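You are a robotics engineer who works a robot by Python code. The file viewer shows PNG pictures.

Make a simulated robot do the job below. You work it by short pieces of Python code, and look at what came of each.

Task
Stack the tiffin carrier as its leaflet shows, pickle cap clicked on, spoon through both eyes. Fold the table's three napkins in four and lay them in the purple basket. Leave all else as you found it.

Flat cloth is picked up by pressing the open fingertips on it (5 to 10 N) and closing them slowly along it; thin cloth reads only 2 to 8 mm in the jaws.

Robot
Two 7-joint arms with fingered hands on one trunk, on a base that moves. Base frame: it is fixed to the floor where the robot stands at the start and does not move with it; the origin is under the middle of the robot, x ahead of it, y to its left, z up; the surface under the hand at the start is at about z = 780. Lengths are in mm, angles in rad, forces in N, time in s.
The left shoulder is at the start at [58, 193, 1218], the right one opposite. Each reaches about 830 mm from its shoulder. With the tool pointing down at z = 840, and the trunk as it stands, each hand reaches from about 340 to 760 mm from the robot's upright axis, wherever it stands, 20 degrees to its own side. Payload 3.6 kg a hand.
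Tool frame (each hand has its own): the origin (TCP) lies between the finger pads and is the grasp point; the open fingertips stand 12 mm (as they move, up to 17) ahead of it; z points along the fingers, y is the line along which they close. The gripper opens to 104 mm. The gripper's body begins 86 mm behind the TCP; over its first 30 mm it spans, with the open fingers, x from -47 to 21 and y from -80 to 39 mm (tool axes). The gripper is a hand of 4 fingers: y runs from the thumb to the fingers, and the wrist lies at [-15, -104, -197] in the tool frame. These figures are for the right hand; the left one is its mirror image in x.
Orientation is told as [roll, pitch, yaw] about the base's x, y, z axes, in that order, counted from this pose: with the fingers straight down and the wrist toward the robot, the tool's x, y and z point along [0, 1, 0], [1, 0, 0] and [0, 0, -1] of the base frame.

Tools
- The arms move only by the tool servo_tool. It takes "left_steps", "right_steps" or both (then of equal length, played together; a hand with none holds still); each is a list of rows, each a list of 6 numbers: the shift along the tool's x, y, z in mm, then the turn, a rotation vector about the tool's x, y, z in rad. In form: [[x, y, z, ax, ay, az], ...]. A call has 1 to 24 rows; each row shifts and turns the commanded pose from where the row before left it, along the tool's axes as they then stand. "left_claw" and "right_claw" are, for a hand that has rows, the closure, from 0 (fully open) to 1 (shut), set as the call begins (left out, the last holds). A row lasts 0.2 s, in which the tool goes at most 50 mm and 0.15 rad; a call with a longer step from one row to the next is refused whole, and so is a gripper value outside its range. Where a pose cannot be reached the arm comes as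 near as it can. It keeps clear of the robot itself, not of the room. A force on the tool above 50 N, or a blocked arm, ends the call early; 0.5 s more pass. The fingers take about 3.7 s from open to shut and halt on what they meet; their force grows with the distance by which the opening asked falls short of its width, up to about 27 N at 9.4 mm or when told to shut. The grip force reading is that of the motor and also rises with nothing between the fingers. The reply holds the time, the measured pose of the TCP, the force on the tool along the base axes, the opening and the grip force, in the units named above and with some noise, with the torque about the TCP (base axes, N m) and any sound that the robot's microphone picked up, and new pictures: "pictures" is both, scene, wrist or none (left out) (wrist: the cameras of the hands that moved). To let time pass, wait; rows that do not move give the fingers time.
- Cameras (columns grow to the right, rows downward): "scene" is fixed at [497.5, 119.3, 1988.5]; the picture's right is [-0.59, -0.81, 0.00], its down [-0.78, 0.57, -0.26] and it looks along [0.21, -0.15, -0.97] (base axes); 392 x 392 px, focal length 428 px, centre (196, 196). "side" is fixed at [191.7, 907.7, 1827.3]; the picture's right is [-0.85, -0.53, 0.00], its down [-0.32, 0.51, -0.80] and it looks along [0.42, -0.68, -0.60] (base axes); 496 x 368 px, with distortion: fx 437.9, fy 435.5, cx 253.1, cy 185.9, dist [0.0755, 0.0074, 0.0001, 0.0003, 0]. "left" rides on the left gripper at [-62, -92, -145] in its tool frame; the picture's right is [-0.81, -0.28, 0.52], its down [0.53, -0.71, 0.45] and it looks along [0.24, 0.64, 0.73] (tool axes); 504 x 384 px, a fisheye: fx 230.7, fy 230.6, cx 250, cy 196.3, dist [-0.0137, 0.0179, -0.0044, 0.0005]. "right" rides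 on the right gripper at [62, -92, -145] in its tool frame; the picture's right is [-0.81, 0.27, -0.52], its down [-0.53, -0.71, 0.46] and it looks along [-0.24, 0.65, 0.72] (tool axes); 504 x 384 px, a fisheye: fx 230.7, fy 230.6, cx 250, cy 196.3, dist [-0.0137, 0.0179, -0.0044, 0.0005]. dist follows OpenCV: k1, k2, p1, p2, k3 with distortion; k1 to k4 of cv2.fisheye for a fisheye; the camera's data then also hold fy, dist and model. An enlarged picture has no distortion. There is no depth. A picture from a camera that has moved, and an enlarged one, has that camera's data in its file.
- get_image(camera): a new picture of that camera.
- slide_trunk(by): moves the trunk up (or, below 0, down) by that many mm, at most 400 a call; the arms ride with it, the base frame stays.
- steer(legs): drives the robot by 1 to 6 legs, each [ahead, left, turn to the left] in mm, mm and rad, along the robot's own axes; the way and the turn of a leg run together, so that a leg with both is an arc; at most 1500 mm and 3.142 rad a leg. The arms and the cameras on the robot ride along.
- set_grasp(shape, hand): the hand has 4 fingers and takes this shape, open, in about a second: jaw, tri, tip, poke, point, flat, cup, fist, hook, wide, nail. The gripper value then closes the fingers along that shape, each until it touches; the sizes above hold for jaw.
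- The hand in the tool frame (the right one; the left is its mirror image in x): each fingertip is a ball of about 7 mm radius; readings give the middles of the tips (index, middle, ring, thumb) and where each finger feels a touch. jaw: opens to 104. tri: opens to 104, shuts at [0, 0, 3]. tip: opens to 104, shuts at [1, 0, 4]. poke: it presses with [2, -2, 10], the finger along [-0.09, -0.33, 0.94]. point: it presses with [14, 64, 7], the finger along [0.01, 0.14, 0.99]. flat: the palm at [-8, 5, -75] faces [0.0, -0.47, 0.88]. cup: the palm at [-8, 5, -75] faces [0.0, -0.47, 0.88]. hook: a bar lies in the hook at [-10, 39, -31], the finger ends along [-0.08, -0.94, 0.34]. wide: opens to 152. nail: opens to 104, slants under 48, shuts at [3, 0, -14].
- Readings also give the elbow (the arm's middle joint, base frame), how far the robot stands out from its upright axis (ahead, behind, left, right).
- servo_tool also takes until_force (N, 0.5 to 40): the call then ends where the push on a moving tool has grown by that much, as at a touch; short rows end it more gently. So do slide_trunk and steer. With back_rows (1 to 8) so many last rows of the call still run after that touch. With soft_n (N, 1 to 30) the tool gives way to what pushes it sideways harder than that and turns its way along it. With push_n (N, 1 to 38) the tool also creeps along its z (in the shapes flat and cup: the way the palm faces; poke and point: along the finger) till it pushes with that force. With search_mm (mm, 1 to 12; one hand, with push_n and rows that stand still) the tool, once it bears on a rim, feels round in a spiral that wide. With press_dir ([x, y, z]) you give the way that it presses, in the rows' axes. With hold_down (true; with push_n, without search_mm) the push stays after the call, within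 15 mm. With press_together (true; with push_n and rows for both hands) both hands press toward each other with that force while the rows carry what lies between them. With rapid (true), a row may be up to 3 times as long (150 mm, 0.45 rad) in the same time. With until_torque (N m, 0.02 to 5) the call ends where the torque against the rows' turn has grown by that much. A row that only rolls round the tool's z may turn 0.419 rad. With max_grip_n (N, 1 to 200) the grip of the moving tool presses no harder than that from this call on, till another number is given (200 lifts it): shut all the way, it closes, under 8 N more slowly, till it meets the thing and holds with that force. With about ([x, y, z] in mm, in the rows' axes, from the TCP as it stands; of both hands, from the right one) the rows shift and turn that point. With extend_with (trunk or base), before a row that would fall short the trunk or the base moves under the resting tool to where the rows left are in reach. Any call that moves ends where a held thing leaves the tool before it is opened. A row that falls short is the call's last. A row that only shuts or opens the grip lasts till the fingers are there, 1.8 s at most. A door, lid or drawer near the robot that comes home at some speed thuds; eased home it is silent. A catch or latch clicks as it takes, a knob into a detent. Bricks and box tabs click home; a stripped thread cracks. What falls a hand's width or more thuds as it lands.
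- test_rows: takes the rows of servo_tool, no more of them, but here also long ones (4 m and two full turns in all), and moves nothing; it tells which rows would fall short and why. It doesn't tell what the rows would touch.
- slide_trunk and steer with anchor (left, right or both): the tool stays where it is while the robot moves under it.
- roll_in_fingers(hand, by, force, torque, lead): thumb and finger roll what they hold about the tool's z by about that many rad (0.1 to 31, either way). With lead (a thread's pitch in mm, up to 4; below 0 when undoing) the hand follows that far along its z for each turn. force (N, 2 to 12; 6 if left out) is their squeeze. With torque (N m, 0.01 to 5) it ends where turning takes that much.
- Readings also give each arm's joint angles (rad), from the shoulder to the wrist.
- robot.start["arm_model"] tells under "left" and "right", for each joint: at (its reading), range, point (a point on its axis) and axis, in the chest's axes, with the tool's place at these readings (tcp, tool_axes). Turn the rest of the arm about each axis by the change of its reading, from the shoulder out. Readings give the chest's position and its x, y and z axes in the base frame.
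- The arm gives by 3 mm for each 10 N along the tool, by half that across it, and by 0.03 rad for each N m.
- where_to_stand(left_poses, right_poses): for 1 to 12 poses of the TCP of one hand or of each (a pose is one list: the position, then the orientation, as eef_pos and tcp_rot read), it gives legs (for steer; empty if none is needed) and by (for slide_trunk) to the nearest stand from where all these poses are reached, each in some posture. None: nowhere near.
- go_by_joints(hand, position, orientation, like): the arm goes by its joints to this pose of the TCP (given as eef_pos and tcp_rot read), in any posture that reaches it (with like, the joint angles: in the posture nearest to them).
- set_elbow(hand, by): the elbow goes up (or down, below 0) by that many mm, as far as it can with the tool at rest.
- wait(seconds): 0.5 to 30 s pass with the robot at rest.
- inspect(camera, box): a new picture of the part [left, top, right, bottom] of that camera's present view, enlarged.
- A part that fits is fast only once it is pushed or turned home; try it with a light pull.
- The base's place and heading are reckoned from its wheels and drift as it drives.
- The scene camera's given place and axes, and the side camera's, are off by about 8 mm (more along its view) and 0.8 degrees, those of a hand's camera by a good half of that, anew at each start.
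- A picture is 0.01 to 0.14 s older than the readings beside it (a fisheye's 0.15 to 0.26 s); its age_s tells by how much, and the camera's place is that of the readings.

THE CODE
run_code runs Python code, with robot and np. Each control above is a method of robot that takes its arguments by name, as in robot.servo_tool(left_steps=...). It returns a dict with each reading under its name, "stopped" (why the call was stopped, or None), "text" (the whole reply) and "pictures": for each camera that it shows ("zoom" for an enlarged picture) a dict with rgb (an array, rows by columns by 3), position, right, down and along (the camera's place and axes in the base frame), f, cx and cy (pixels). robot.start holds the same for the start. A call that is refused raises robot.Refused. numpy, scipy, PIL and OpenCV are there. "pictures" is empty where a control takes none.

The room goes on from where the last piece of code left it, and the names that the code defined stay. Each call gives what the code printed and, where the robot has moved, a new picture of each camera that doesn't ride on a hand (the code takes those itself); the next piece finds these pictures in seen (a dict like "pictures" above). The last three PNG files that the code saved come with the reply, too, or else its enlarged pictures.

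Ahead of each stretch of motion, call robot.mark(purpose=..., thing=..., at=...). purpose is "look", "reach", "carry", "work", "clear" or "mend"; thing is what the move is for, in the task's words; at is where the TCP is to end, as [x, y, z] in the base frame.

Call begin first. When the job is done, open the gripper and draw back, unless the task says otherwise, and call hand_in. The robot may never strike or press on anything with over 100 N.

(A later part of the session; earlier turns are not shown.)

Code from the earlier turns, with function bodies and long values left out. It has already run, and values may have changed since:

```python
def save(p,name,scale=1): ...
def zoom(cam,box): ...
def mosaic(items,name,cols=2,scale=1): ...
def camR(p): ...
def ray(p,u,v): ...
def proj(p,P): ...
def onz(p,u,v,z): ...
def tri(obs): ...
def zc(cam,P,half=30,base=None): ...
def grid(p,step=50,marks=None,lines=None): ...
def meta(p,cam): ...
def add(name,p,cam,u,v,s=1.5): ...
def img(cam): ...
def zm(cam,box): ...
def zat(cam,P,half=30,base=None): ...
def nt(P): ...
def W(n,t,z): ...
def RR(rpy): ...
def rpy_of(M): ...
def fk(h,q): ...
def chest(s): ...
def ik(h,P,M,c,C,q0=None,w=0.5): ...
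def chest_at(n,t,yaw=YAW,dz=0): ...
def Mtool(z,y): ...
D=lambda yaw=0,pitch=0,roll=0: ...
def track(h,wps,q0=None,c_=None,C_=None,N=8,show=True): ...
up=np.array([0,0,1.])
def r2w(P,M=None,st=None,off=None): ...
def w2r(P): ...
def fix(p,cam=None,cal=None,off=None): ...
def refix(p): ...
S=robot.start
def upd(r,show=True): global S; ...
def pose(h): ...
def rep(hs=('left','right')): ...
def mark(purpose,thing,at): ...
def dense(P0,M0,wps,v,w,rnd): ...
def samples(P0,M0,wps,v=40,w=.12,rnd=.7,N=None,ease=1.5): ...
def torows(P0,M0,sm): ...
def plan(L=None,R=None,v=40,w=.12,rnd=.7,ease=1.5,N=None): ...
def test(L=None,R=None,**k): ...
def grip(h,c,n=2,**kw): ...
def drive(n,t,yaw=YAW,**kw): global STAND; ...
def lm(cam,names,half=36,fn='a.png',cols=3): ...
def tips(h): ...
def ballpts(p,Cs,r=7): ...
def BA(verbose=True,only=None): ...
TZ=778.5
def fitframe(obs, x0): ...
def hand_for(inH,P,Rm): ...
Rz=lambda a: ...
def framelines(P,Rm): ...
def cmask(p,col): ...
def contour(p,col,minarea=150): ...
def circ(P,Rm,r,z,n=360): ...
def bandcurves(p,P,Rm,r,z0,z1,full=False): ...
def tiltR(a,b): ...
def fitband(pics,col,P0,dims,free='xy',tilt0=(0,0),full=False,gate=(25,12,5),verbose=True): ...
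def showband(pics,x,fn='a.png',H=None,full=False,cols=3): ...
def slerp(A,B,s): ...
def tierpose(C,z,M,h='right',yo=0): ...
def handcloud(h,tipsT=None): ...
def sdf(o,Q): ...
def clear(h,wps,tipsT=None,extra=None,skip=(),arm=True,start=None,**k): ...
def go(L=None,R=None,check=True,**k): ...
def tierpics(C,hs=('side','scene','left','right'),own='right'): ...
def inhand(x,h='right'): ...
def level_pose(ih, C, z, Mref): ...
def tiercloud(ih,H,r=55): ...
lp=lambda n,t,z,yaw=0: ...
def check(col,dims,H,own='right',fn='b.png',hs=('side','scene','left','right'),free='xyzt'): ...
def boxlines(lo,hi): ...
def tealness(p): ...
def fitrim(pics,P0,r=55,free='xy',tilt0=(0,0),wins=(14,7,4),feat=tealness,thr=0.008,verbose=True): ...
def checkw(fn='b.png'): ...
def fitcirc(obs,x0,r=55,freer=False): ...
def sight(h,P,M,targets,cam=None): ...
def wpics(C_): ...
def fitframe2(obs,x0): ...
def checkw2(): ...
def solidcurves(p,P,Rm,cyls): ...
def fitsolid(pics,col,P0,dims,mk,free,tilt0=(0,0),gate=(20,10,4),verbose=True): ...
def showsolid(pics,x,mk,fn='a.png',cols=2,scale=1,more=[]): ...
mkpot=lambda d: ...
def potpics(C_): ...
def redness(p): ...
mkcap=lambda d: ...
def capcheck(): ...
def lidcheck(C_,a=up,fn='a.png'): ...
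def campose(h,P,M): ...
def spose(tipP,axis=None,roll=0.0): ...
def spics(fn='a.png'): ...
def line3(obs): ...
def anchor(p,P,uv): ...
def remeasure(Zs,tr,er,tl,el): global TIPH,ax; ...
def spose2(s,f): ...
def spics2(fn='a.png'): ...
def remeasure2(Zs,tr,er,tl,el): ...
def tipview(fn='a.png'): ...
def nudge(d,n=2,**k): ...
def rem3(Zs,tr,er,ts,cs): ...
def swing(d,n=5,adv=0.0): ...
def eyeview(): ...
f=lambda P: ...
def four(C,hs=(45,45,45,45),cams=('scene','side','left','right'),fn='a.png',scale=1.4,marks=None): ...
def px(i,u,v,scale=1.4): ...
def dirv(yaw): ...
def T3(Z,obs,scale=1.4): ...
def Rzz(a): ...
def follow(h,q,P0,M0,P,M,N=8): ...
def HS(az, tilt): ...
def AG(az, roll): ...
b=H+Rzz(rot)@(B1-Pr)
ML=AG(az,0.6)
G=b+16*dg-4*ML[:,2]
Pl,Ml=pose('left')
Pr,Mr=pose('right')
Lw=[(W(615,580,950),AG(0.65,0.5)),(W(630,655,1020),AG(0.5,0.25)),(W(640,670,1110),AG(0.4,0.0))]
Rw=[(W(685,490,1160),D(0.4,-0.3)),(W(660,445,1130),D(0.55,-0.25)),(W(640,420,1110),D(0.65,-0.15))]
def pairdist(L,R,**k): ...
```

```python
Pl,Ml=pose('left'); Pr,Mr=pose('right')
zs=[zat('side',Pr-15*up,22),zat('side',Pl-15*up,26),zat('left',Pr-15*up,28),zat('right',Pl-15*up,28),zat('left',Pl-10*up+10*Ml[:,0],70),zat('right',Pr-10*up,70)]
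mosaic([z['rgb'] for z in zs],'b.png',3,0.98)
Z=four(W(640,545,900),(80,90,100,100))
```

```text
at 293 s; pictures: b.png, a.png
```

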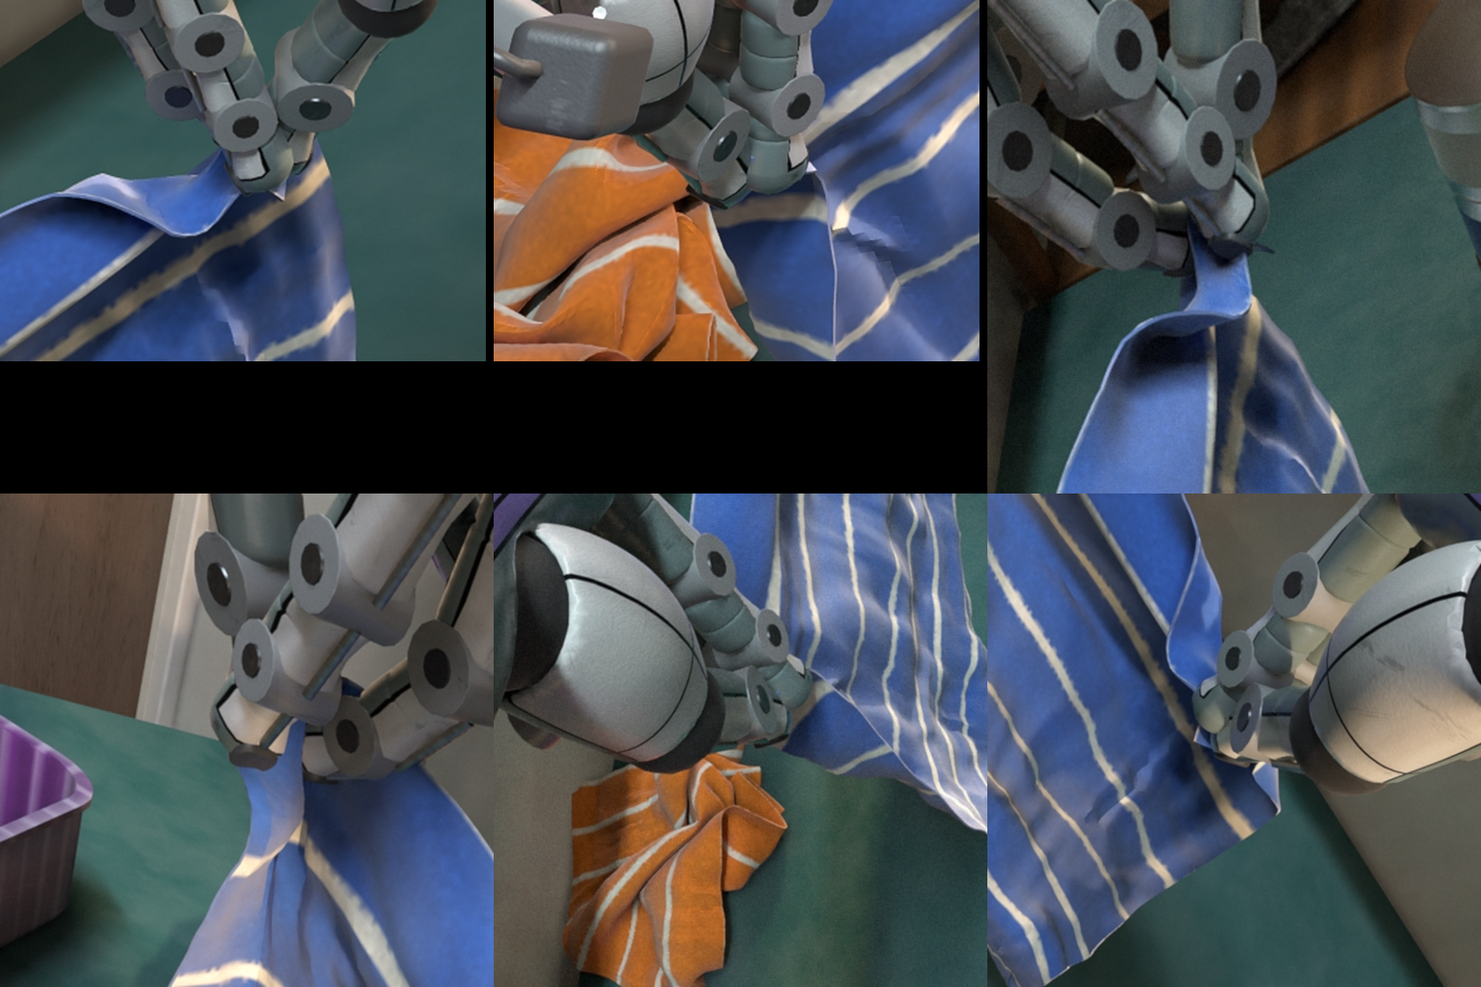

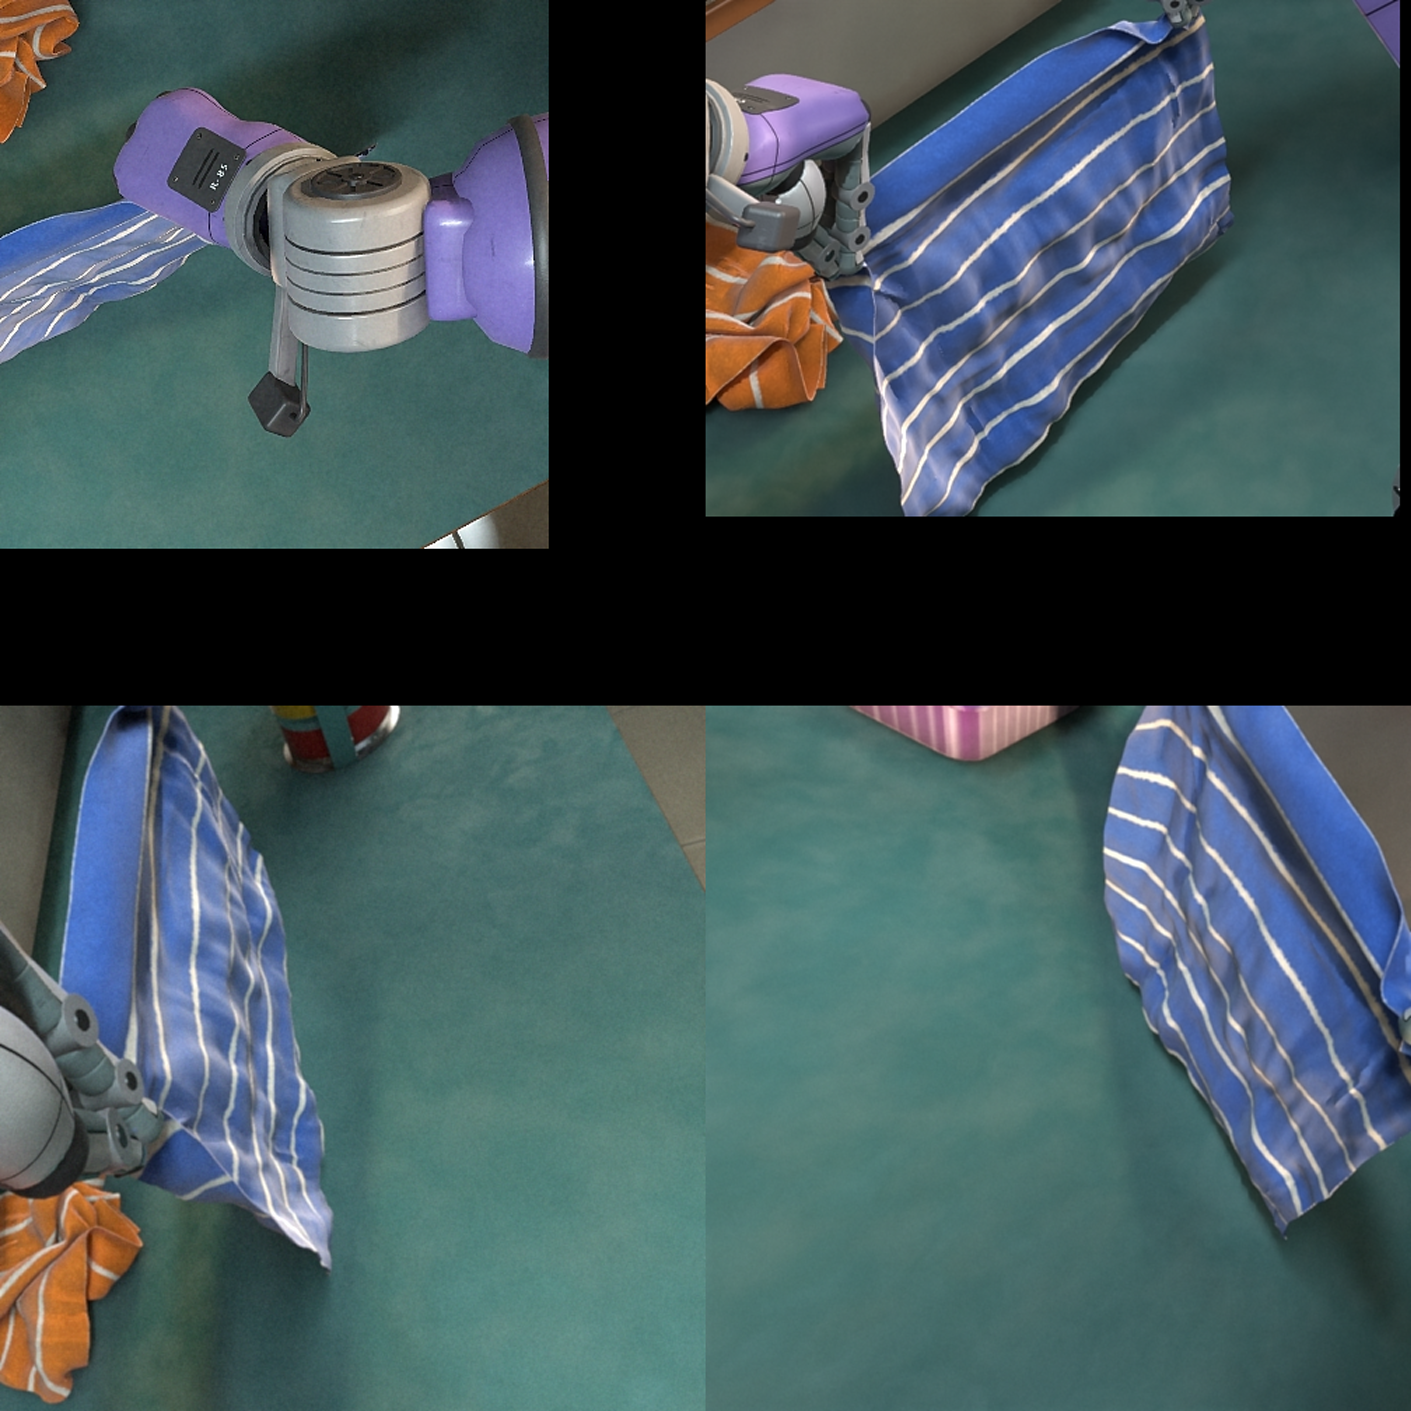

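```python
B3=T3(Z,{1:(1233,221),3:(1285,1237),0:(375,146)})
zz=zat('side',W(640,690,830),40); zl=zat('left',W(640,690,830),50); zr=zat('right',W(640,690,830),40)
mosaic([zz['rgb'],zl['rgb'],zr['rgb']],'b.png',3,1.0)
print(nt(Pl),nt(Pr))
```

```text
[655.4 366.4 844.4] [0.6, 1.4, 0.9]
[ 640.3  670.2 1108.6] [ 639.2  420.8 1109.7]
at 293 s; pictures: b.png
```

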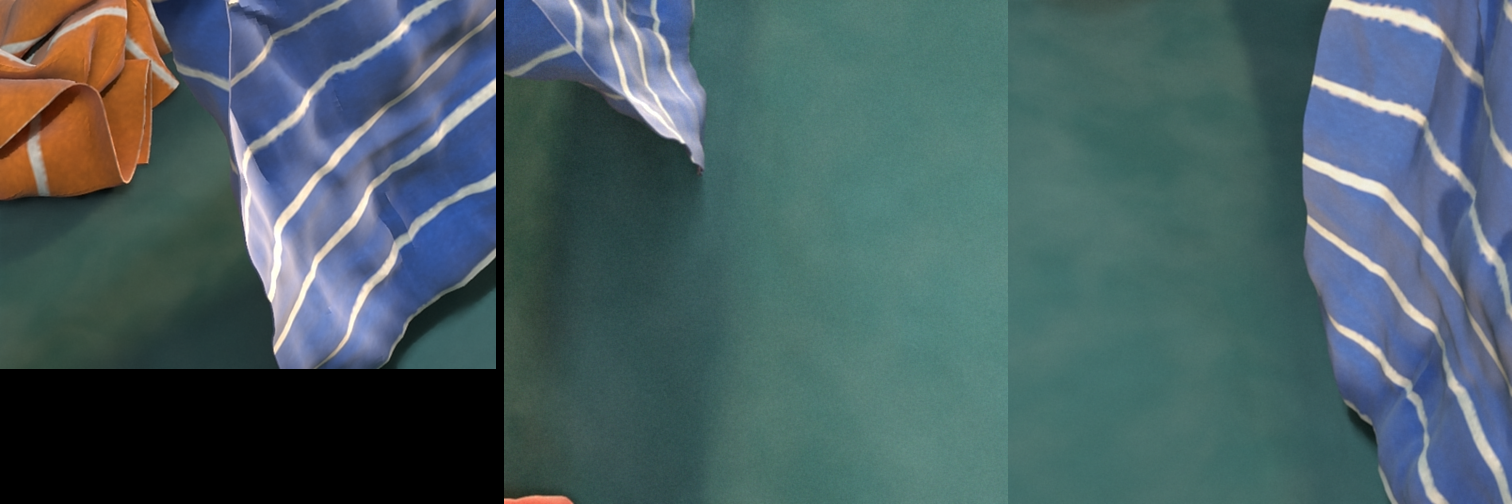

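```python
B4,e=tri([(zl,702-504,172),(zr,1347-1008,403)]); print(nt(B4),e,np.linalg.norm(B4-B3),np.linalg.norm(B4-Pl))
# stripe ends on the right hem: side & right cameras
for a,b_ in [((1228,175),(1330,1195)),((1224,138),(1355,1168)),((1214,102),(1378,1146))]:
    T3(Z,{1:a,3:b_})
```

```text
[666.  660.8 734.6] [0.3, 0.3] 314.33448264246266 374.92784878464755
[657.7 375.5 909.2] [9.1, 9.1]
[650.3 384.3 962.7] [10.5, 10.5]
[ 648.2  390.  1002.3] [8.0, 8.0]
at 293 s; pictures: none, as the robot has not moved
```

```python
for z in (785,800,820,840): 
    P=onz(zl,702-504,172,z); print(nt(P),round(np.linalg.norm(P-B3)),round(np.linalg.norm(P-Pl)),proj(zr,P),proj(zz,P))
Lw=[(W(570,690,1118),D(-1.8,0.2)),(W(505,700,1115),D(-2.2,0.3))]
Rw=[(W(570,432,1100),D(0.75,0.1)),(W(505,440,1085),D(0.85,0.35))]
Lw2=[(W(520,702,1080),D(-2.2,0.3)),(W(690,705,905),D(-2.2,0.3))]
Rw2=[(W(518,440,1050),D(0.85,0.35)),(W(675,440,890),D(0.8,0.3))]
pairdist(Lw+Lw2,Rw+Rw2,v=28); clear('left',Lw+Lw2); clear('right',Rw+Rw2); test(Lw+Lw2,Rw+Rw2,v=28)
```

```text
[654.  667.9 785. ] 307 324 [[323.5 346.4]] [[291.3 443.3]]
[650.5 670.  800. ] 307 309 [[318.8 327.7]] [[286.6 432.3]]
[645.8 672.8 820. ] 308 289 [[312.1 301.2]] [[280.1 417.1]]
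[641.2 675.6 840. ] 310 269 [[304.9 272.8]] [[273.5 401.5]]
[249, 250, 250, 252, 254, 256, 258, 260, 264, 269, 270, 269, 268, 267, 266, 266, 265, 265, 265, 265, 265]
left 18 rows; clearances {'shelf': (15, 17, 43)} max q4 2.13 ikerr 0.0
right 13 rows; clearances {} max q4 2.3 ikerr 0.0
21 rows every row is in reach
left fingertips at the last pose, as now bent (base frame): [[786.0, 592.0, 903.0], [797.0, 579.0, 901.0], [798.0, 555.0, 970.0], [796.0, 588.0, 904.0]]
right fingertips at the last pose, as now bent (base frame): [[726.0, 328.0, 890.0], [741.0, 318.0, 885.0], [762.0, 314.0, 954.0], [729.0, 320.0, 889.0]]
at 293 s; pictures: scene, side
```

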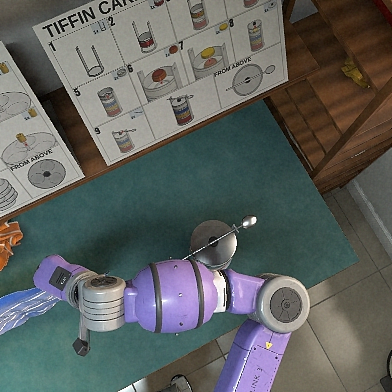

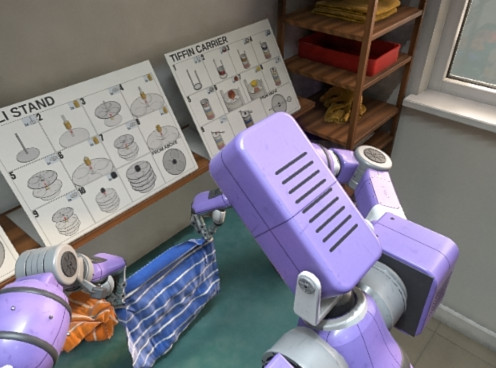

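```python
Lw=[(W(570,685,1118),D(-1.8,0.2)),(W(505,694,1115),D(-2.2,0.3))]
mark('work','first fold of the blue napkin',Lw[-1][0])
go(Lw,Rw,v=28,hold=3)
Z=four(W(505,565,950),(80,100,130,130))
```

```text
left nt [ 504.2  693.5 1116.3] rpy [-0.005, 0.3, -2.202] F [-0.3 -0.1 -0.2] T [-0.04, -0.05, 0.03] open 0.0 g 27.1 q [2.41, 1.03, -1.62, 2.15, 2.22, -1.54, -1.04] el [ 406.5  957.5 1285. ]
right nt [ 505.5  440.3 1084.7] rpy [0.002, 0.347, 0.849] F [0.2 0.3 0.3] T [-0.04, 0.03, -0.01] open 0.0 g 26.9 q [2.11, 0.78, -1.34, 2.31, 1.66, -1.52, 0.7] el [ 464.6  117.8 1247. ]
t 296.7 stopped: None [('left_mean force', [-0.35, -0.22, -0.13]), ('right_mean force', [0.17, 0.41, 0.25]), ("left joints allow a turn about the tool's z of", [2.443, -1.047]), ("right joints allow a turn about the tool's z of", [2.793, -3.491])]
at 297 s; pictures: scene, side, a.png
```

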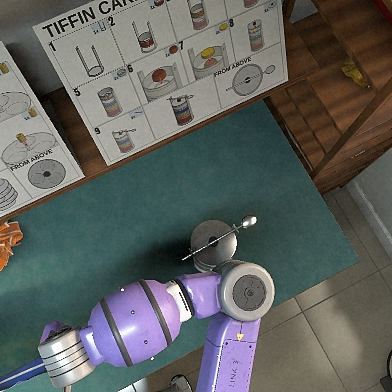

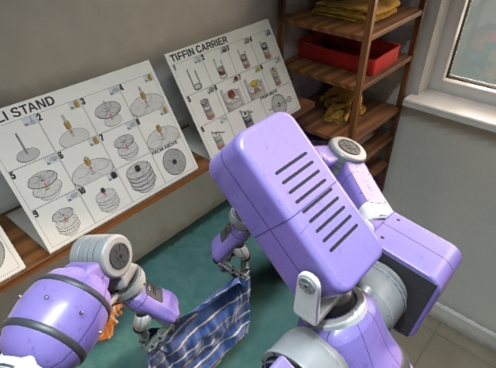

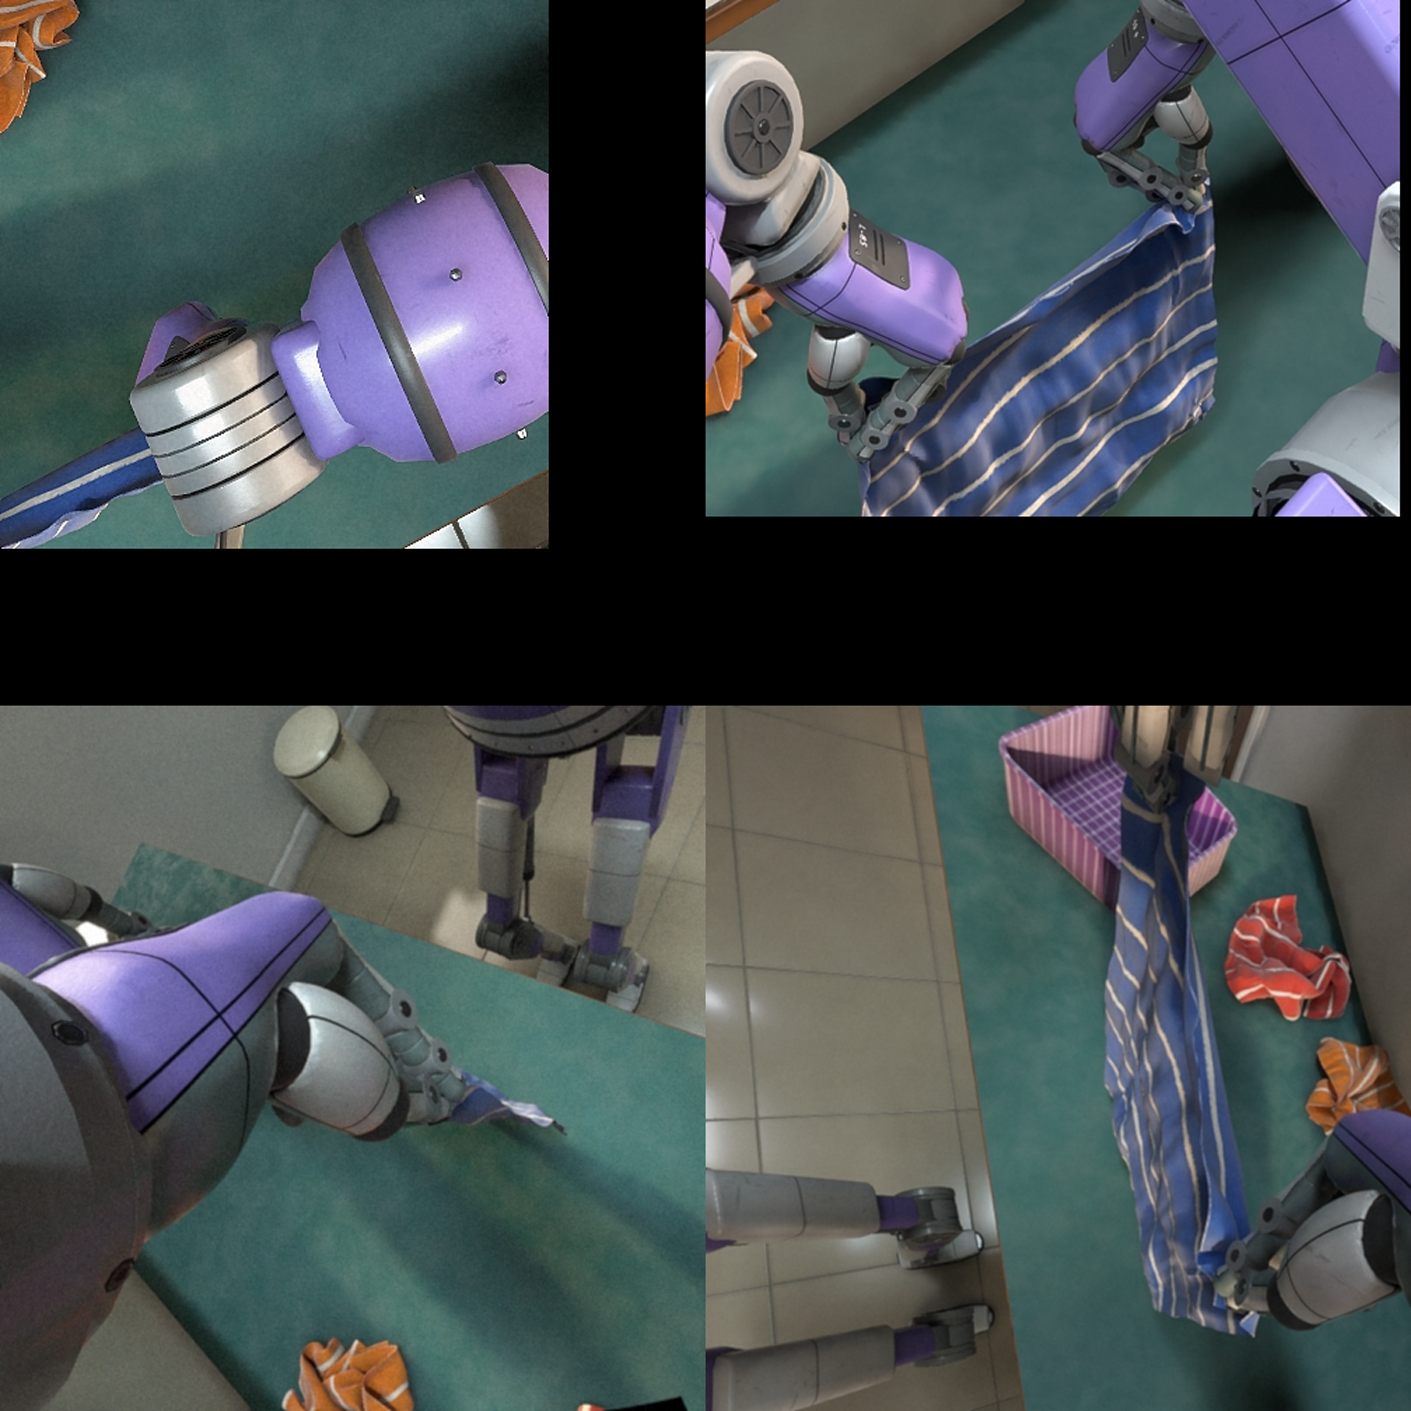

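```python
Lw2=[(W(525,700,1082),D(-2.2,0.3)),(W(685,704,905),D(-2.2,0.25))]
Rw2=[(W(523,440,1052),D(0.85,0.35)),(W(672,440,888),D(0.8,0.3))]
clear('left',Lw2); clear('right',Rw2)
go(Lw2,Rw2,v=28)
Z=four(W(590,560,800),(80,100,110,110))
```

```text
left 9 rows; clearances {'shelf': (14, 8, 43)} max q4 2.14 ikerr 0.0
right 8 rows; clearances {} max q4 2.3 ikerr 0.0
left nt [685.1 704.  905.5] rpy [0.0, 0.253, -2.204] F [-0.4 -2.2 -0.2] T [-0.05, -0.05, 0.0] open 0.0 g 27.0 q [1.95, 0.68, -1.79, 1.32, 2.0, -1.33, -1.65] el [ 496.7  876.1 1193. ]
right nt [671.8 439.5 887.8] rpy [-0.004, 0.302, 0.802] F [0.3 2.2 0.7] T [-0.01, 0.02, 0.0] open 0.0 g 26.7 q [1.76, 0.63, -1.57, 1.67, 1.27, -1.12, 0.28] el [ 488.8  158.8 1148. ]
t 300.7 stopped: None [("left joints allow a turn about the tool's z of", [1.745, -4.014]), ("right joints allow a turn about the tool's z of", [2.793, -1.571])]
at 301 s; pictures: scene, side, a.png
```

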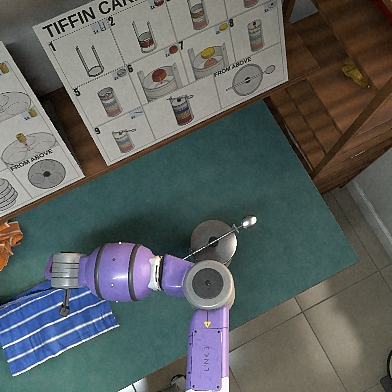

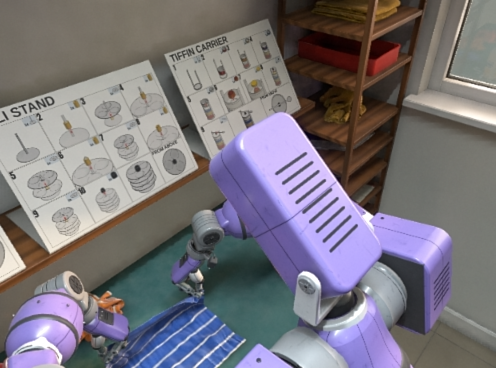

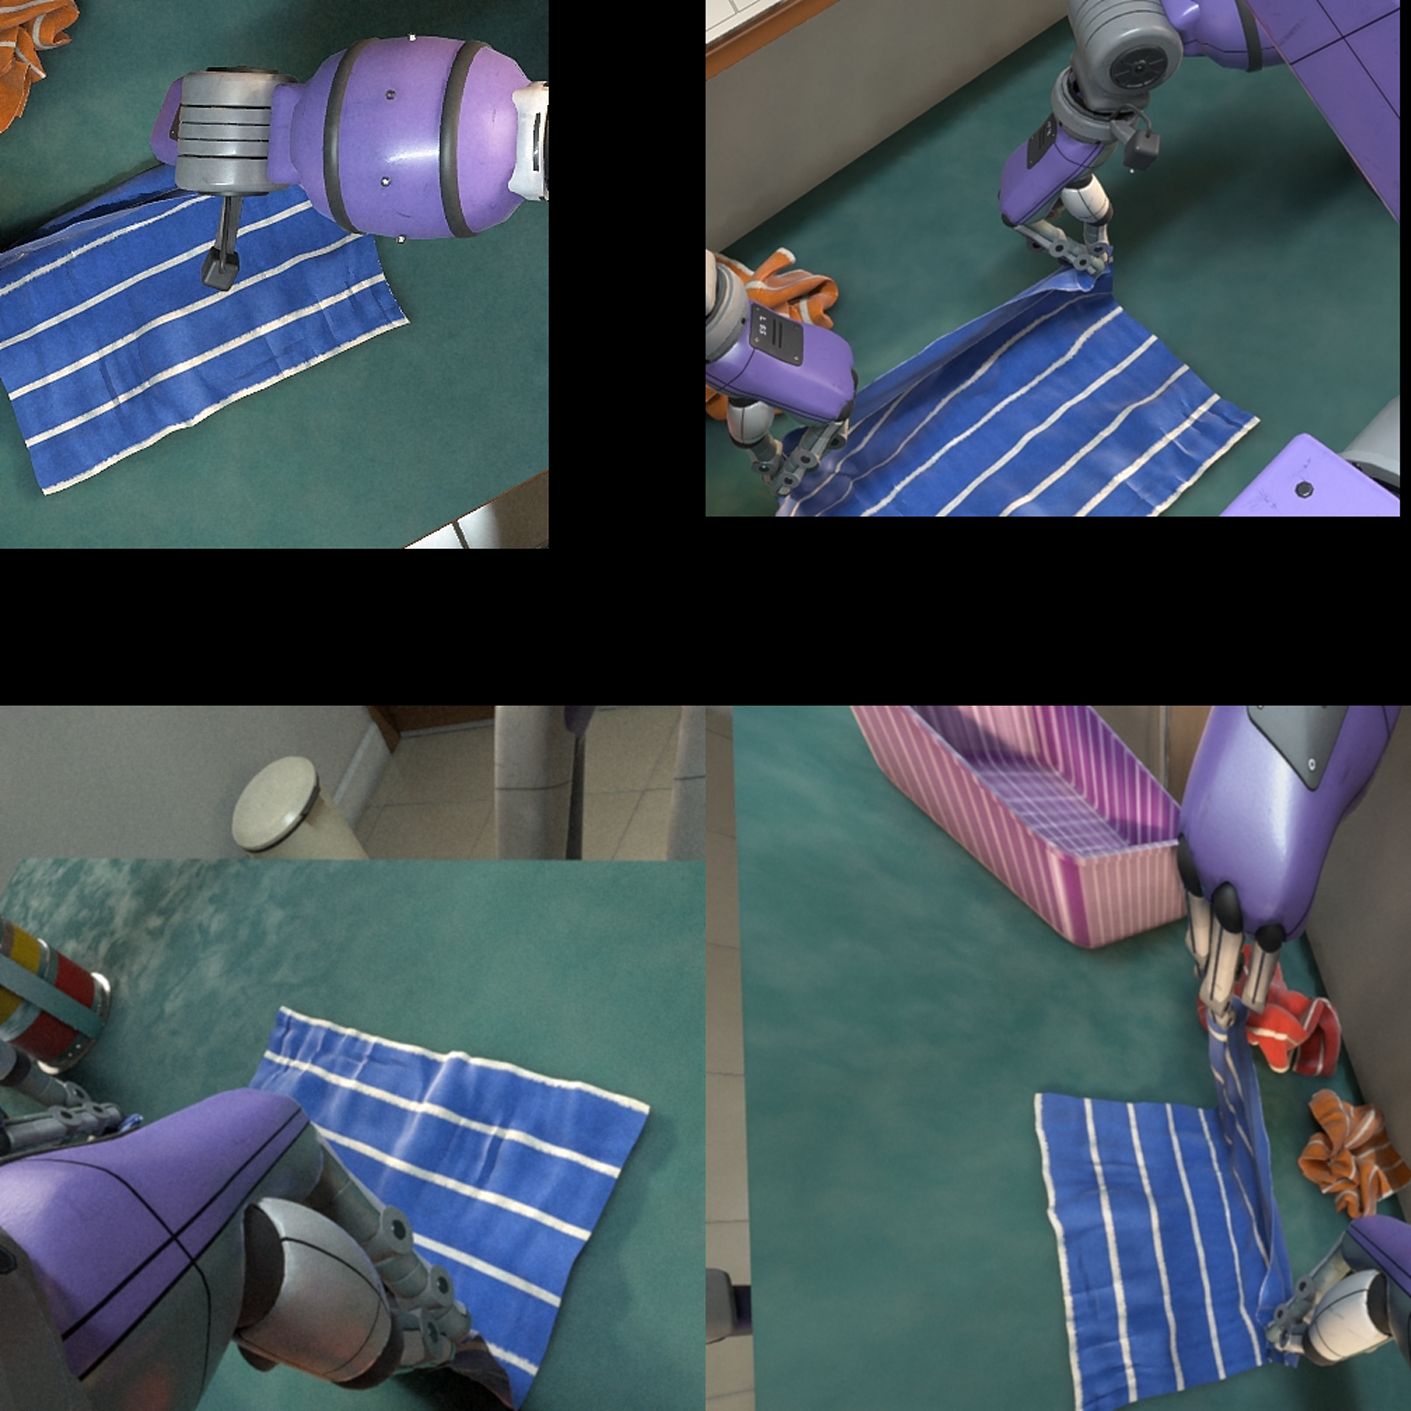

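```python
def oz(Z,i,u,v,z=TZ+2,scale=1.4): return onz(Z[i],*px(i,u,v,scale),z)
B3=T3(Z,{0:(409,322),1:(1260,421),2:(282,1006)})
B4=T3(Z,{0:(44,494),2:(650,1108),3:(1035,1093)})
print(np.linalg.norm(B3-B4))
for uv in [(27,446),(11,398)]: print(nt(oz(Z,0,*uv)))
for uv in [(618,1172),(588,1237),(559,1303),(536,1373)]: print(nt(oz(Z,2,*uv)))
for uv in [(1218,398),(1187,368),(1155,339),(1121,309)]: print(nt(oz(Z,1,*uv)))
```

```text
[521.6 408.5 785.6] [1.1, 1.0, 1.1]
[533.9 712.6 780.6] [0.9, 1.5, 0.9]
304.39293331045855
[571.4 711.7 780.5]
[610.1 710.3 780.5]
[574.9 710.6 780.5]
[614.3 710.1 780.5]
[653.5 710.3 780.5]
[692.5 714.3 780.5]
[562.2 411.3 780.5]
[599.9 407.3 780.5]
[639.  404.3 780.5]
[681.4 401.7 780.5]
at 301 s; pictures: none, as the robot has not moved
```

```python
Lw=[(W(635,700,890),D(-2.25,0.3)),(W(590,698,855),D(-2.35,0.4)),(W(556,697,818),D(-2.4,0.45))]
Rw=[(W(628,440,875),D(0.78,0.22)),(W(588,440,842),D(0.74,0.1)),(W(556,440,808),D(0.72,0.0))]
clear('left',Lw); clear('right',Rw); pairdist(Lw,Rw,v=24)
mark('work','first fold of the blue napkin',Lw[-1][0])
go(Lw,Rw,v=24)
Z=four(W(590,560,800),(80,100,110,110),marks=[B3,B4])
```

```text
left 6 rows; clearances {'table': (25, 5, 8), 'shelf': (26, 0, 43)} max q4 1.95 ikerr 0.0
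right 6 rows; clearances {'table': (16, 5, 8)} max q4 2.16 ikerr 0.0
[264, 262, 261, 259, 259, 258, 257, 257, 257]
left nt [556.8 696.5 818.2] rpy [0.005, 0.447, -2.396] F [-0.3 -0.1  0. ] T [-0.04, -0.06, 0.04] open 0.0 g 27.3 q [1.88, 0.83, -2.0, 1.95, 1.5, -1.06, -1.29] el [ 464.4  915.7 1172. ]
right nt [555.1 440.6 809.5] rpy [0.003, -0.002, 0.714] F [0.2 0.1 0.7] T [-0.04, 0.08, 0.0] open 0.0 g 26.9 q [1.36, 0.92, -1.61, 2.17, 0.46, -0.86, 0.84] el [ 397.1   89.3 1084. ]
t 303.0 stopped: None [("left joints allow a turn about the tool's z of", [2.793, -4.363]), ("right joints allow a turn about the tool's z of", [1.396, -0.524])]
at 303 s; pictures: scene, side, a.png
```

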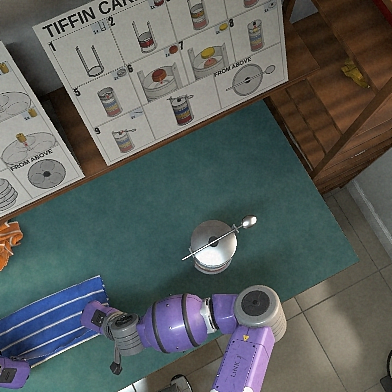

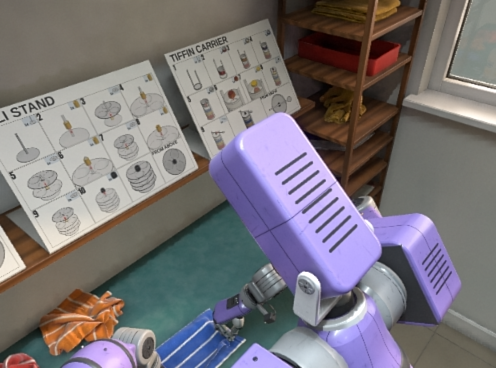

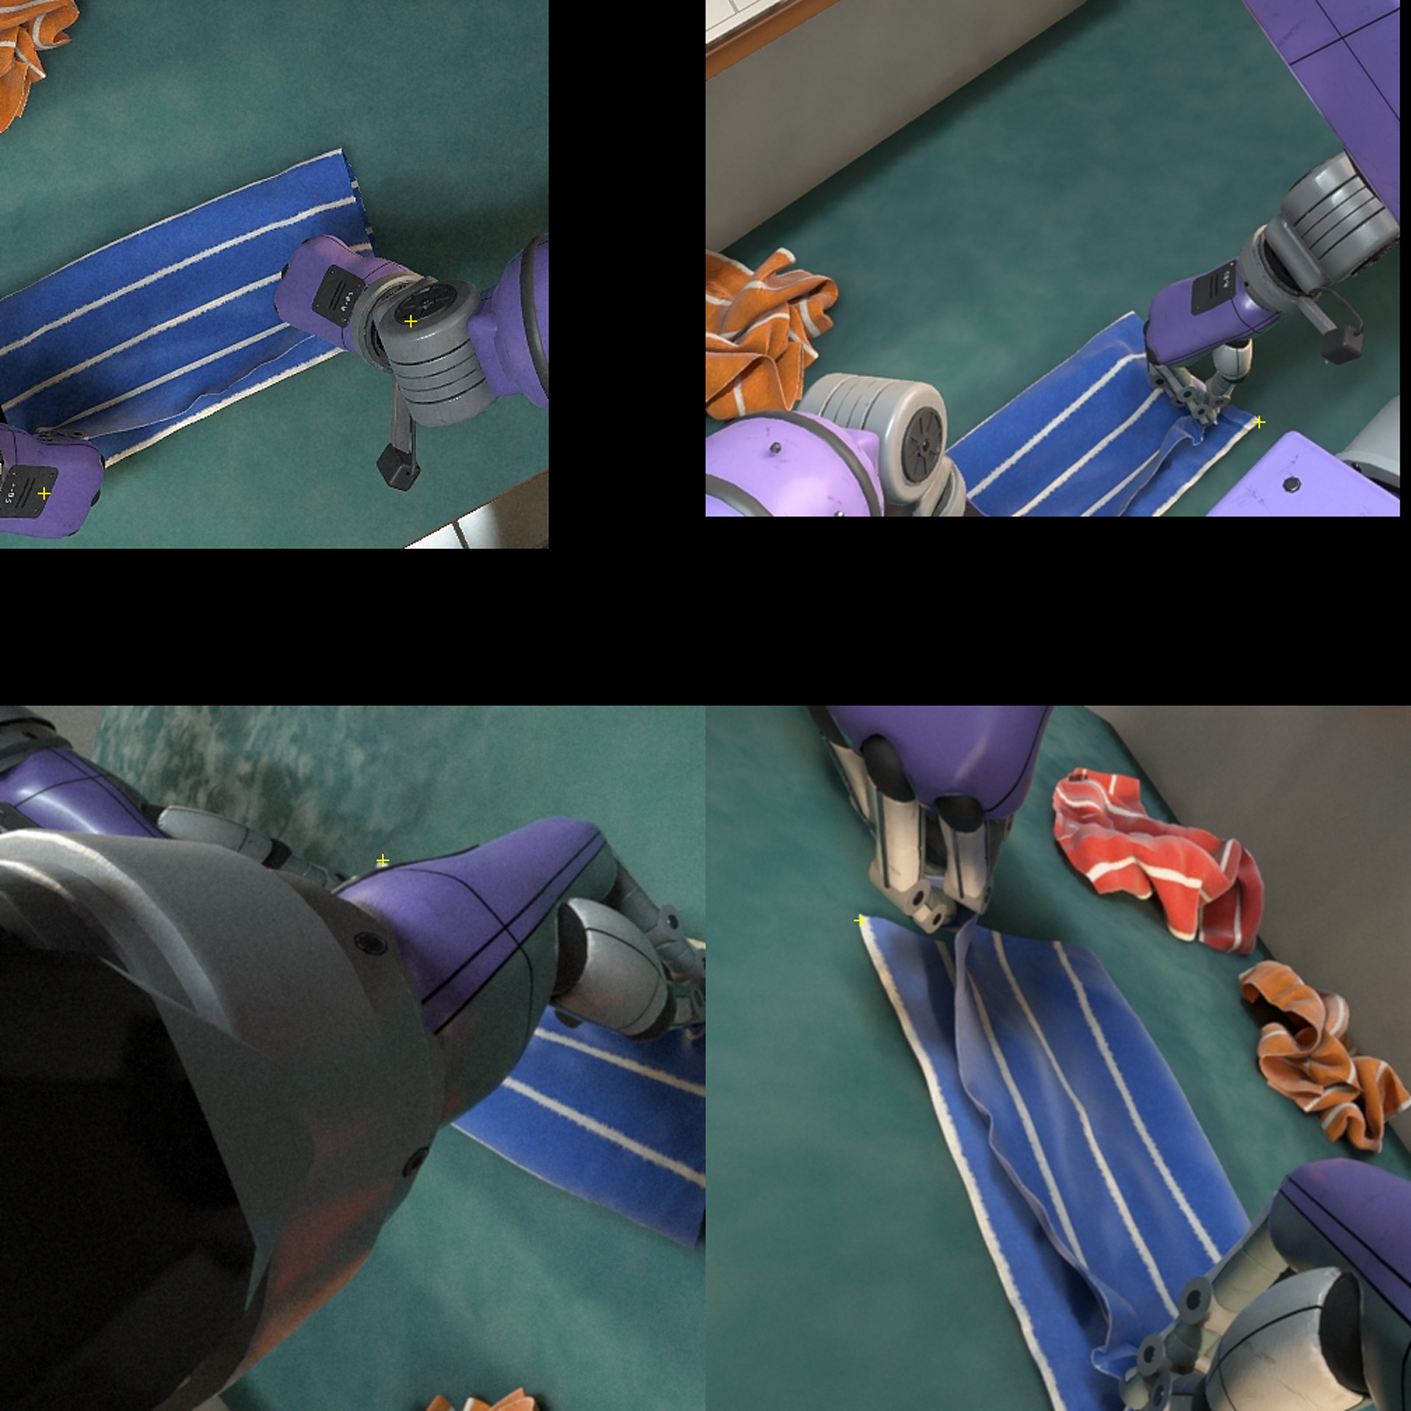

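```python
for uv,z in [((342,151),786),((354,200),790),((280,279),788),((280,329),792),((110,413),795),((0,403),790),((0,354),790),((0,299),786),((200,410),790)]: print(uv,nt(oz(Z,0,*uv,z=z)))
zs=[zat('right',pose('left')[0]-15*up,40),zat('side',pose('right')[0]-10*up,22),zat('right',pose('right')[0]-15*up,60)]
mosaic([z['rgb'] for z in zs],'b.png',3,0.98)
```

```text
(342, 151) [665.8 403.  786. ]
(354, 200) [625.6 409.2 790. ]
(280, 279) [596.6 486.3 788. ]
(280, 329) [561.6 500.1 792. ]
(110, 413) [563.7 640.1 795. ]
(0, 403) [609.4 715.1 790. ]
(0, 354) [643.4 702.4 790. ]
(0, 299) [682.9 689.6 786. ]
(200, 410) [534.7 579.2 790. ]
at 303 s; pictures: b.png
```

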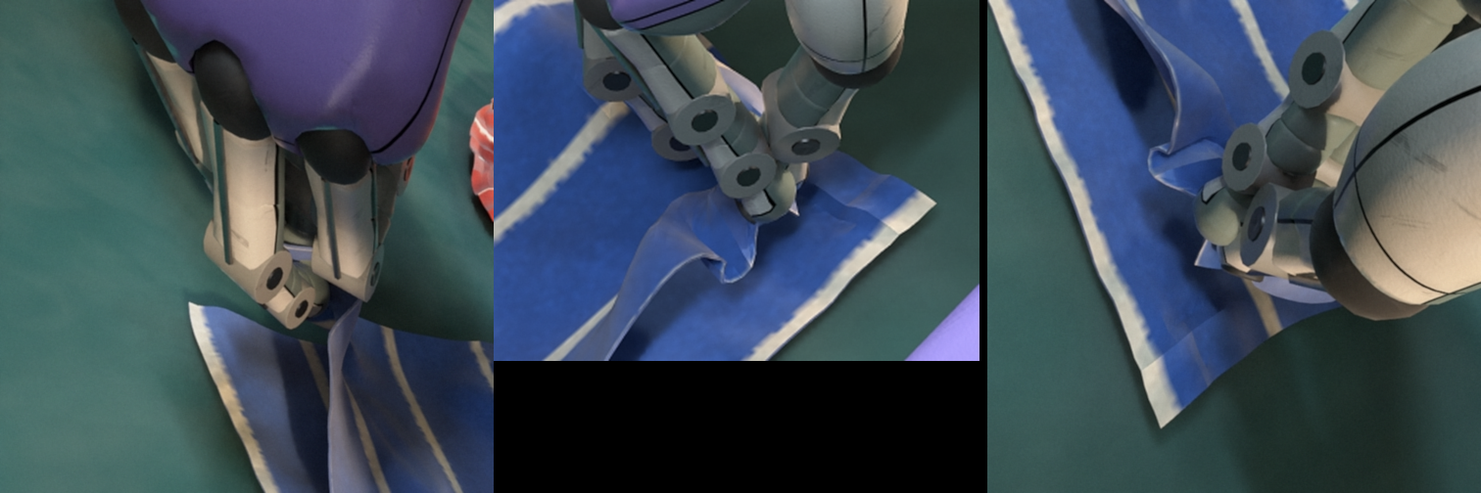

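```python
go([(W(558,699,803),D(-2.4,0.5))],[(W(562,440,797),D(0.72,-0.03))],v=10,show=False)
mark('clear','blue napkin',W(575,715,900))
upd(robot.servo_tool(left_steps=[[0]*6],right_steps=[[0]*6],left_claw=0.72,right_claw=0.68),False); rep()
Z=four(W(590,560,800),(80,100,110,110),marks=[B3,B4])
```

```text
left nt [558.3 699.3 803.2] rpy [-0.007, 0.503, -2.407] F [-0.4  0.1  0. ] T [-0.07, -0.07, -0.02] open 31.2 g 0.1 q [1.85, 0.8, -2.03, 1.94, 1.4, -1.05, -1.23] el [ 468.5  908.2 1165. ]
right nt [562.3 440.3 796.2] rpy [-0.002, -0.028, 0.723] F [-0.1  0.1  0.4] T [-0.05, 0.02, -0.01] open 33.5 g 0.1 q [1.33, 0.91, -1.61, 2.12, 0.41, -0.8, 0.83] el [ 393.8   90.9 1077. ]
t 305.7 stopped: None [('left_mean force', [-0.44, 0.2, -0.06]), ('right_mean force', [-0.11, 0.14, 1.02]), ("left joints allow a turn about the tool's z of", [2.793, -4.538]), ("right joints allow a turn about the tool's z of", [2.094, -0.524])]
at 306 s; pictures: scene, side, a.png
```

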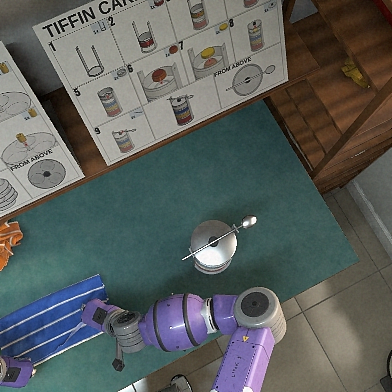

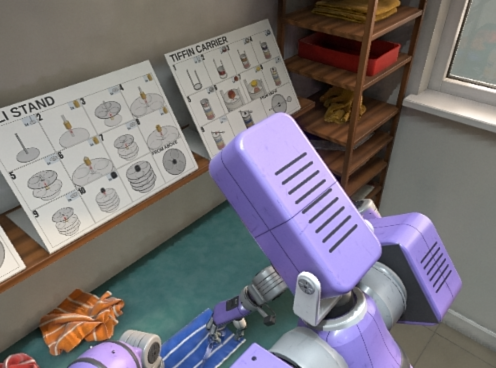

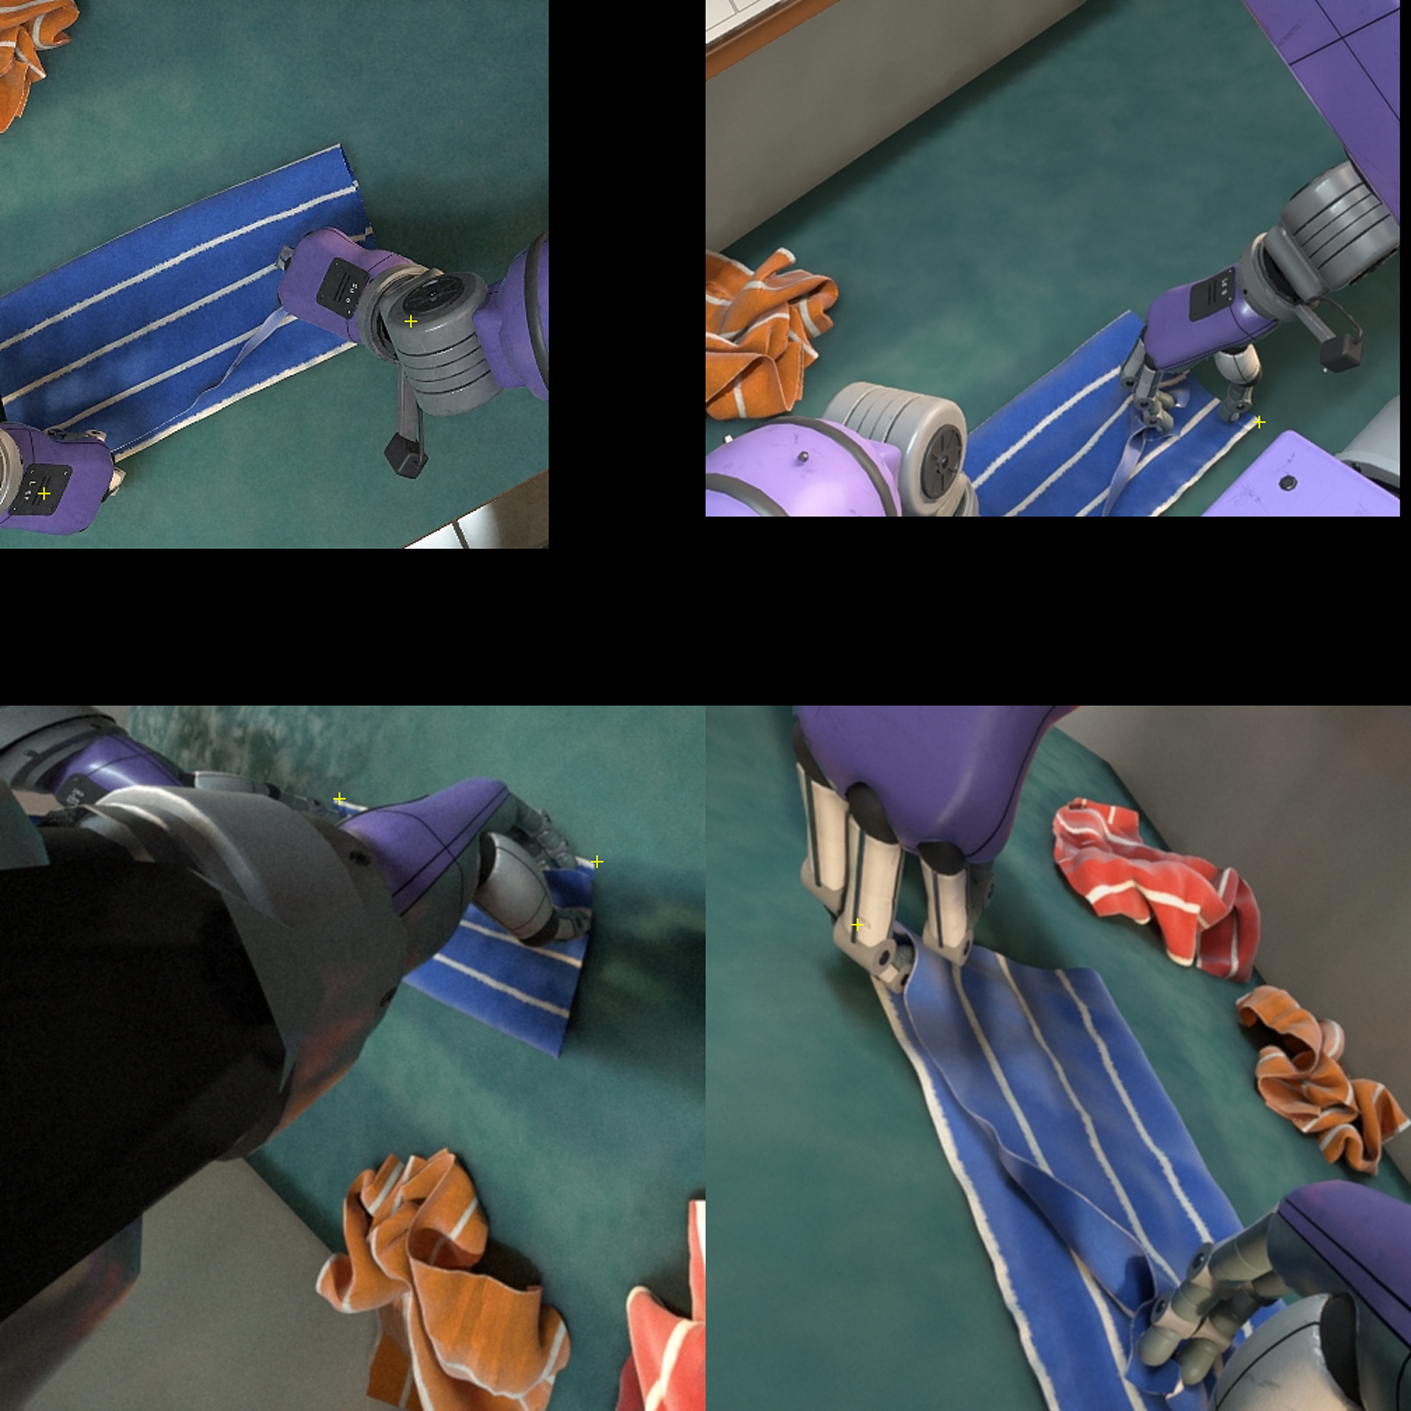

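```python
Pl,Ml=pose('left'); Pr,Mr=pose('right')
Lw=[(W(540,715,820),Ml),(W(545,745,900),D(-1.9,0.3))]
Rw=[(Pr+25*up,Mr),(W(560,430,870),D(0.72,0.0))]
clear('left',Lw); clear('right',Rw)
go(Lw,Rw,v=25)
Z=four(W(590,470,790),(50,60,70,80),marks=[B3,B4])
```

```text
left 7 rows; clearances {'table': (9, 0, 0)} max q4 2.05 ikerr 0.0
right 4 rows; clearances {'table': (14, 0, 0)} max q4 2.29 ikerr 0.0
left nt [544.6 745.1 899.8] rpy [0.005, 0.298, -1.893] F [-0.3 -0.2  0.2] T [-0.01, -0.06, 0.0] open 30.8 g 0.0 q [1.96, 1.14, -1.88, 2.03, 1.73, -1.1, -1.09] el [ 391.6  975.5 1205. ]
right nt [559.5 429.8 870.2] rpy [0.005, 0.0, 0.721] F [-0.   0.2  0.4] T [-0.05, 0.03, -0.01] open 33.5 g 0.2 q [1.46, 0.99, -1.56, 2.27, 0.64, -0.92, 0.76] el [ 393.3   74.6 1120. ]
t 307.7 stopped: None [("left joints allow a turn about the tool's z of", [2.967, -1.571]), ("right joints allow a turn about the tool's z of", [1.222, -3.84])]
at 308 s; pictures: scene, side, a.png
```

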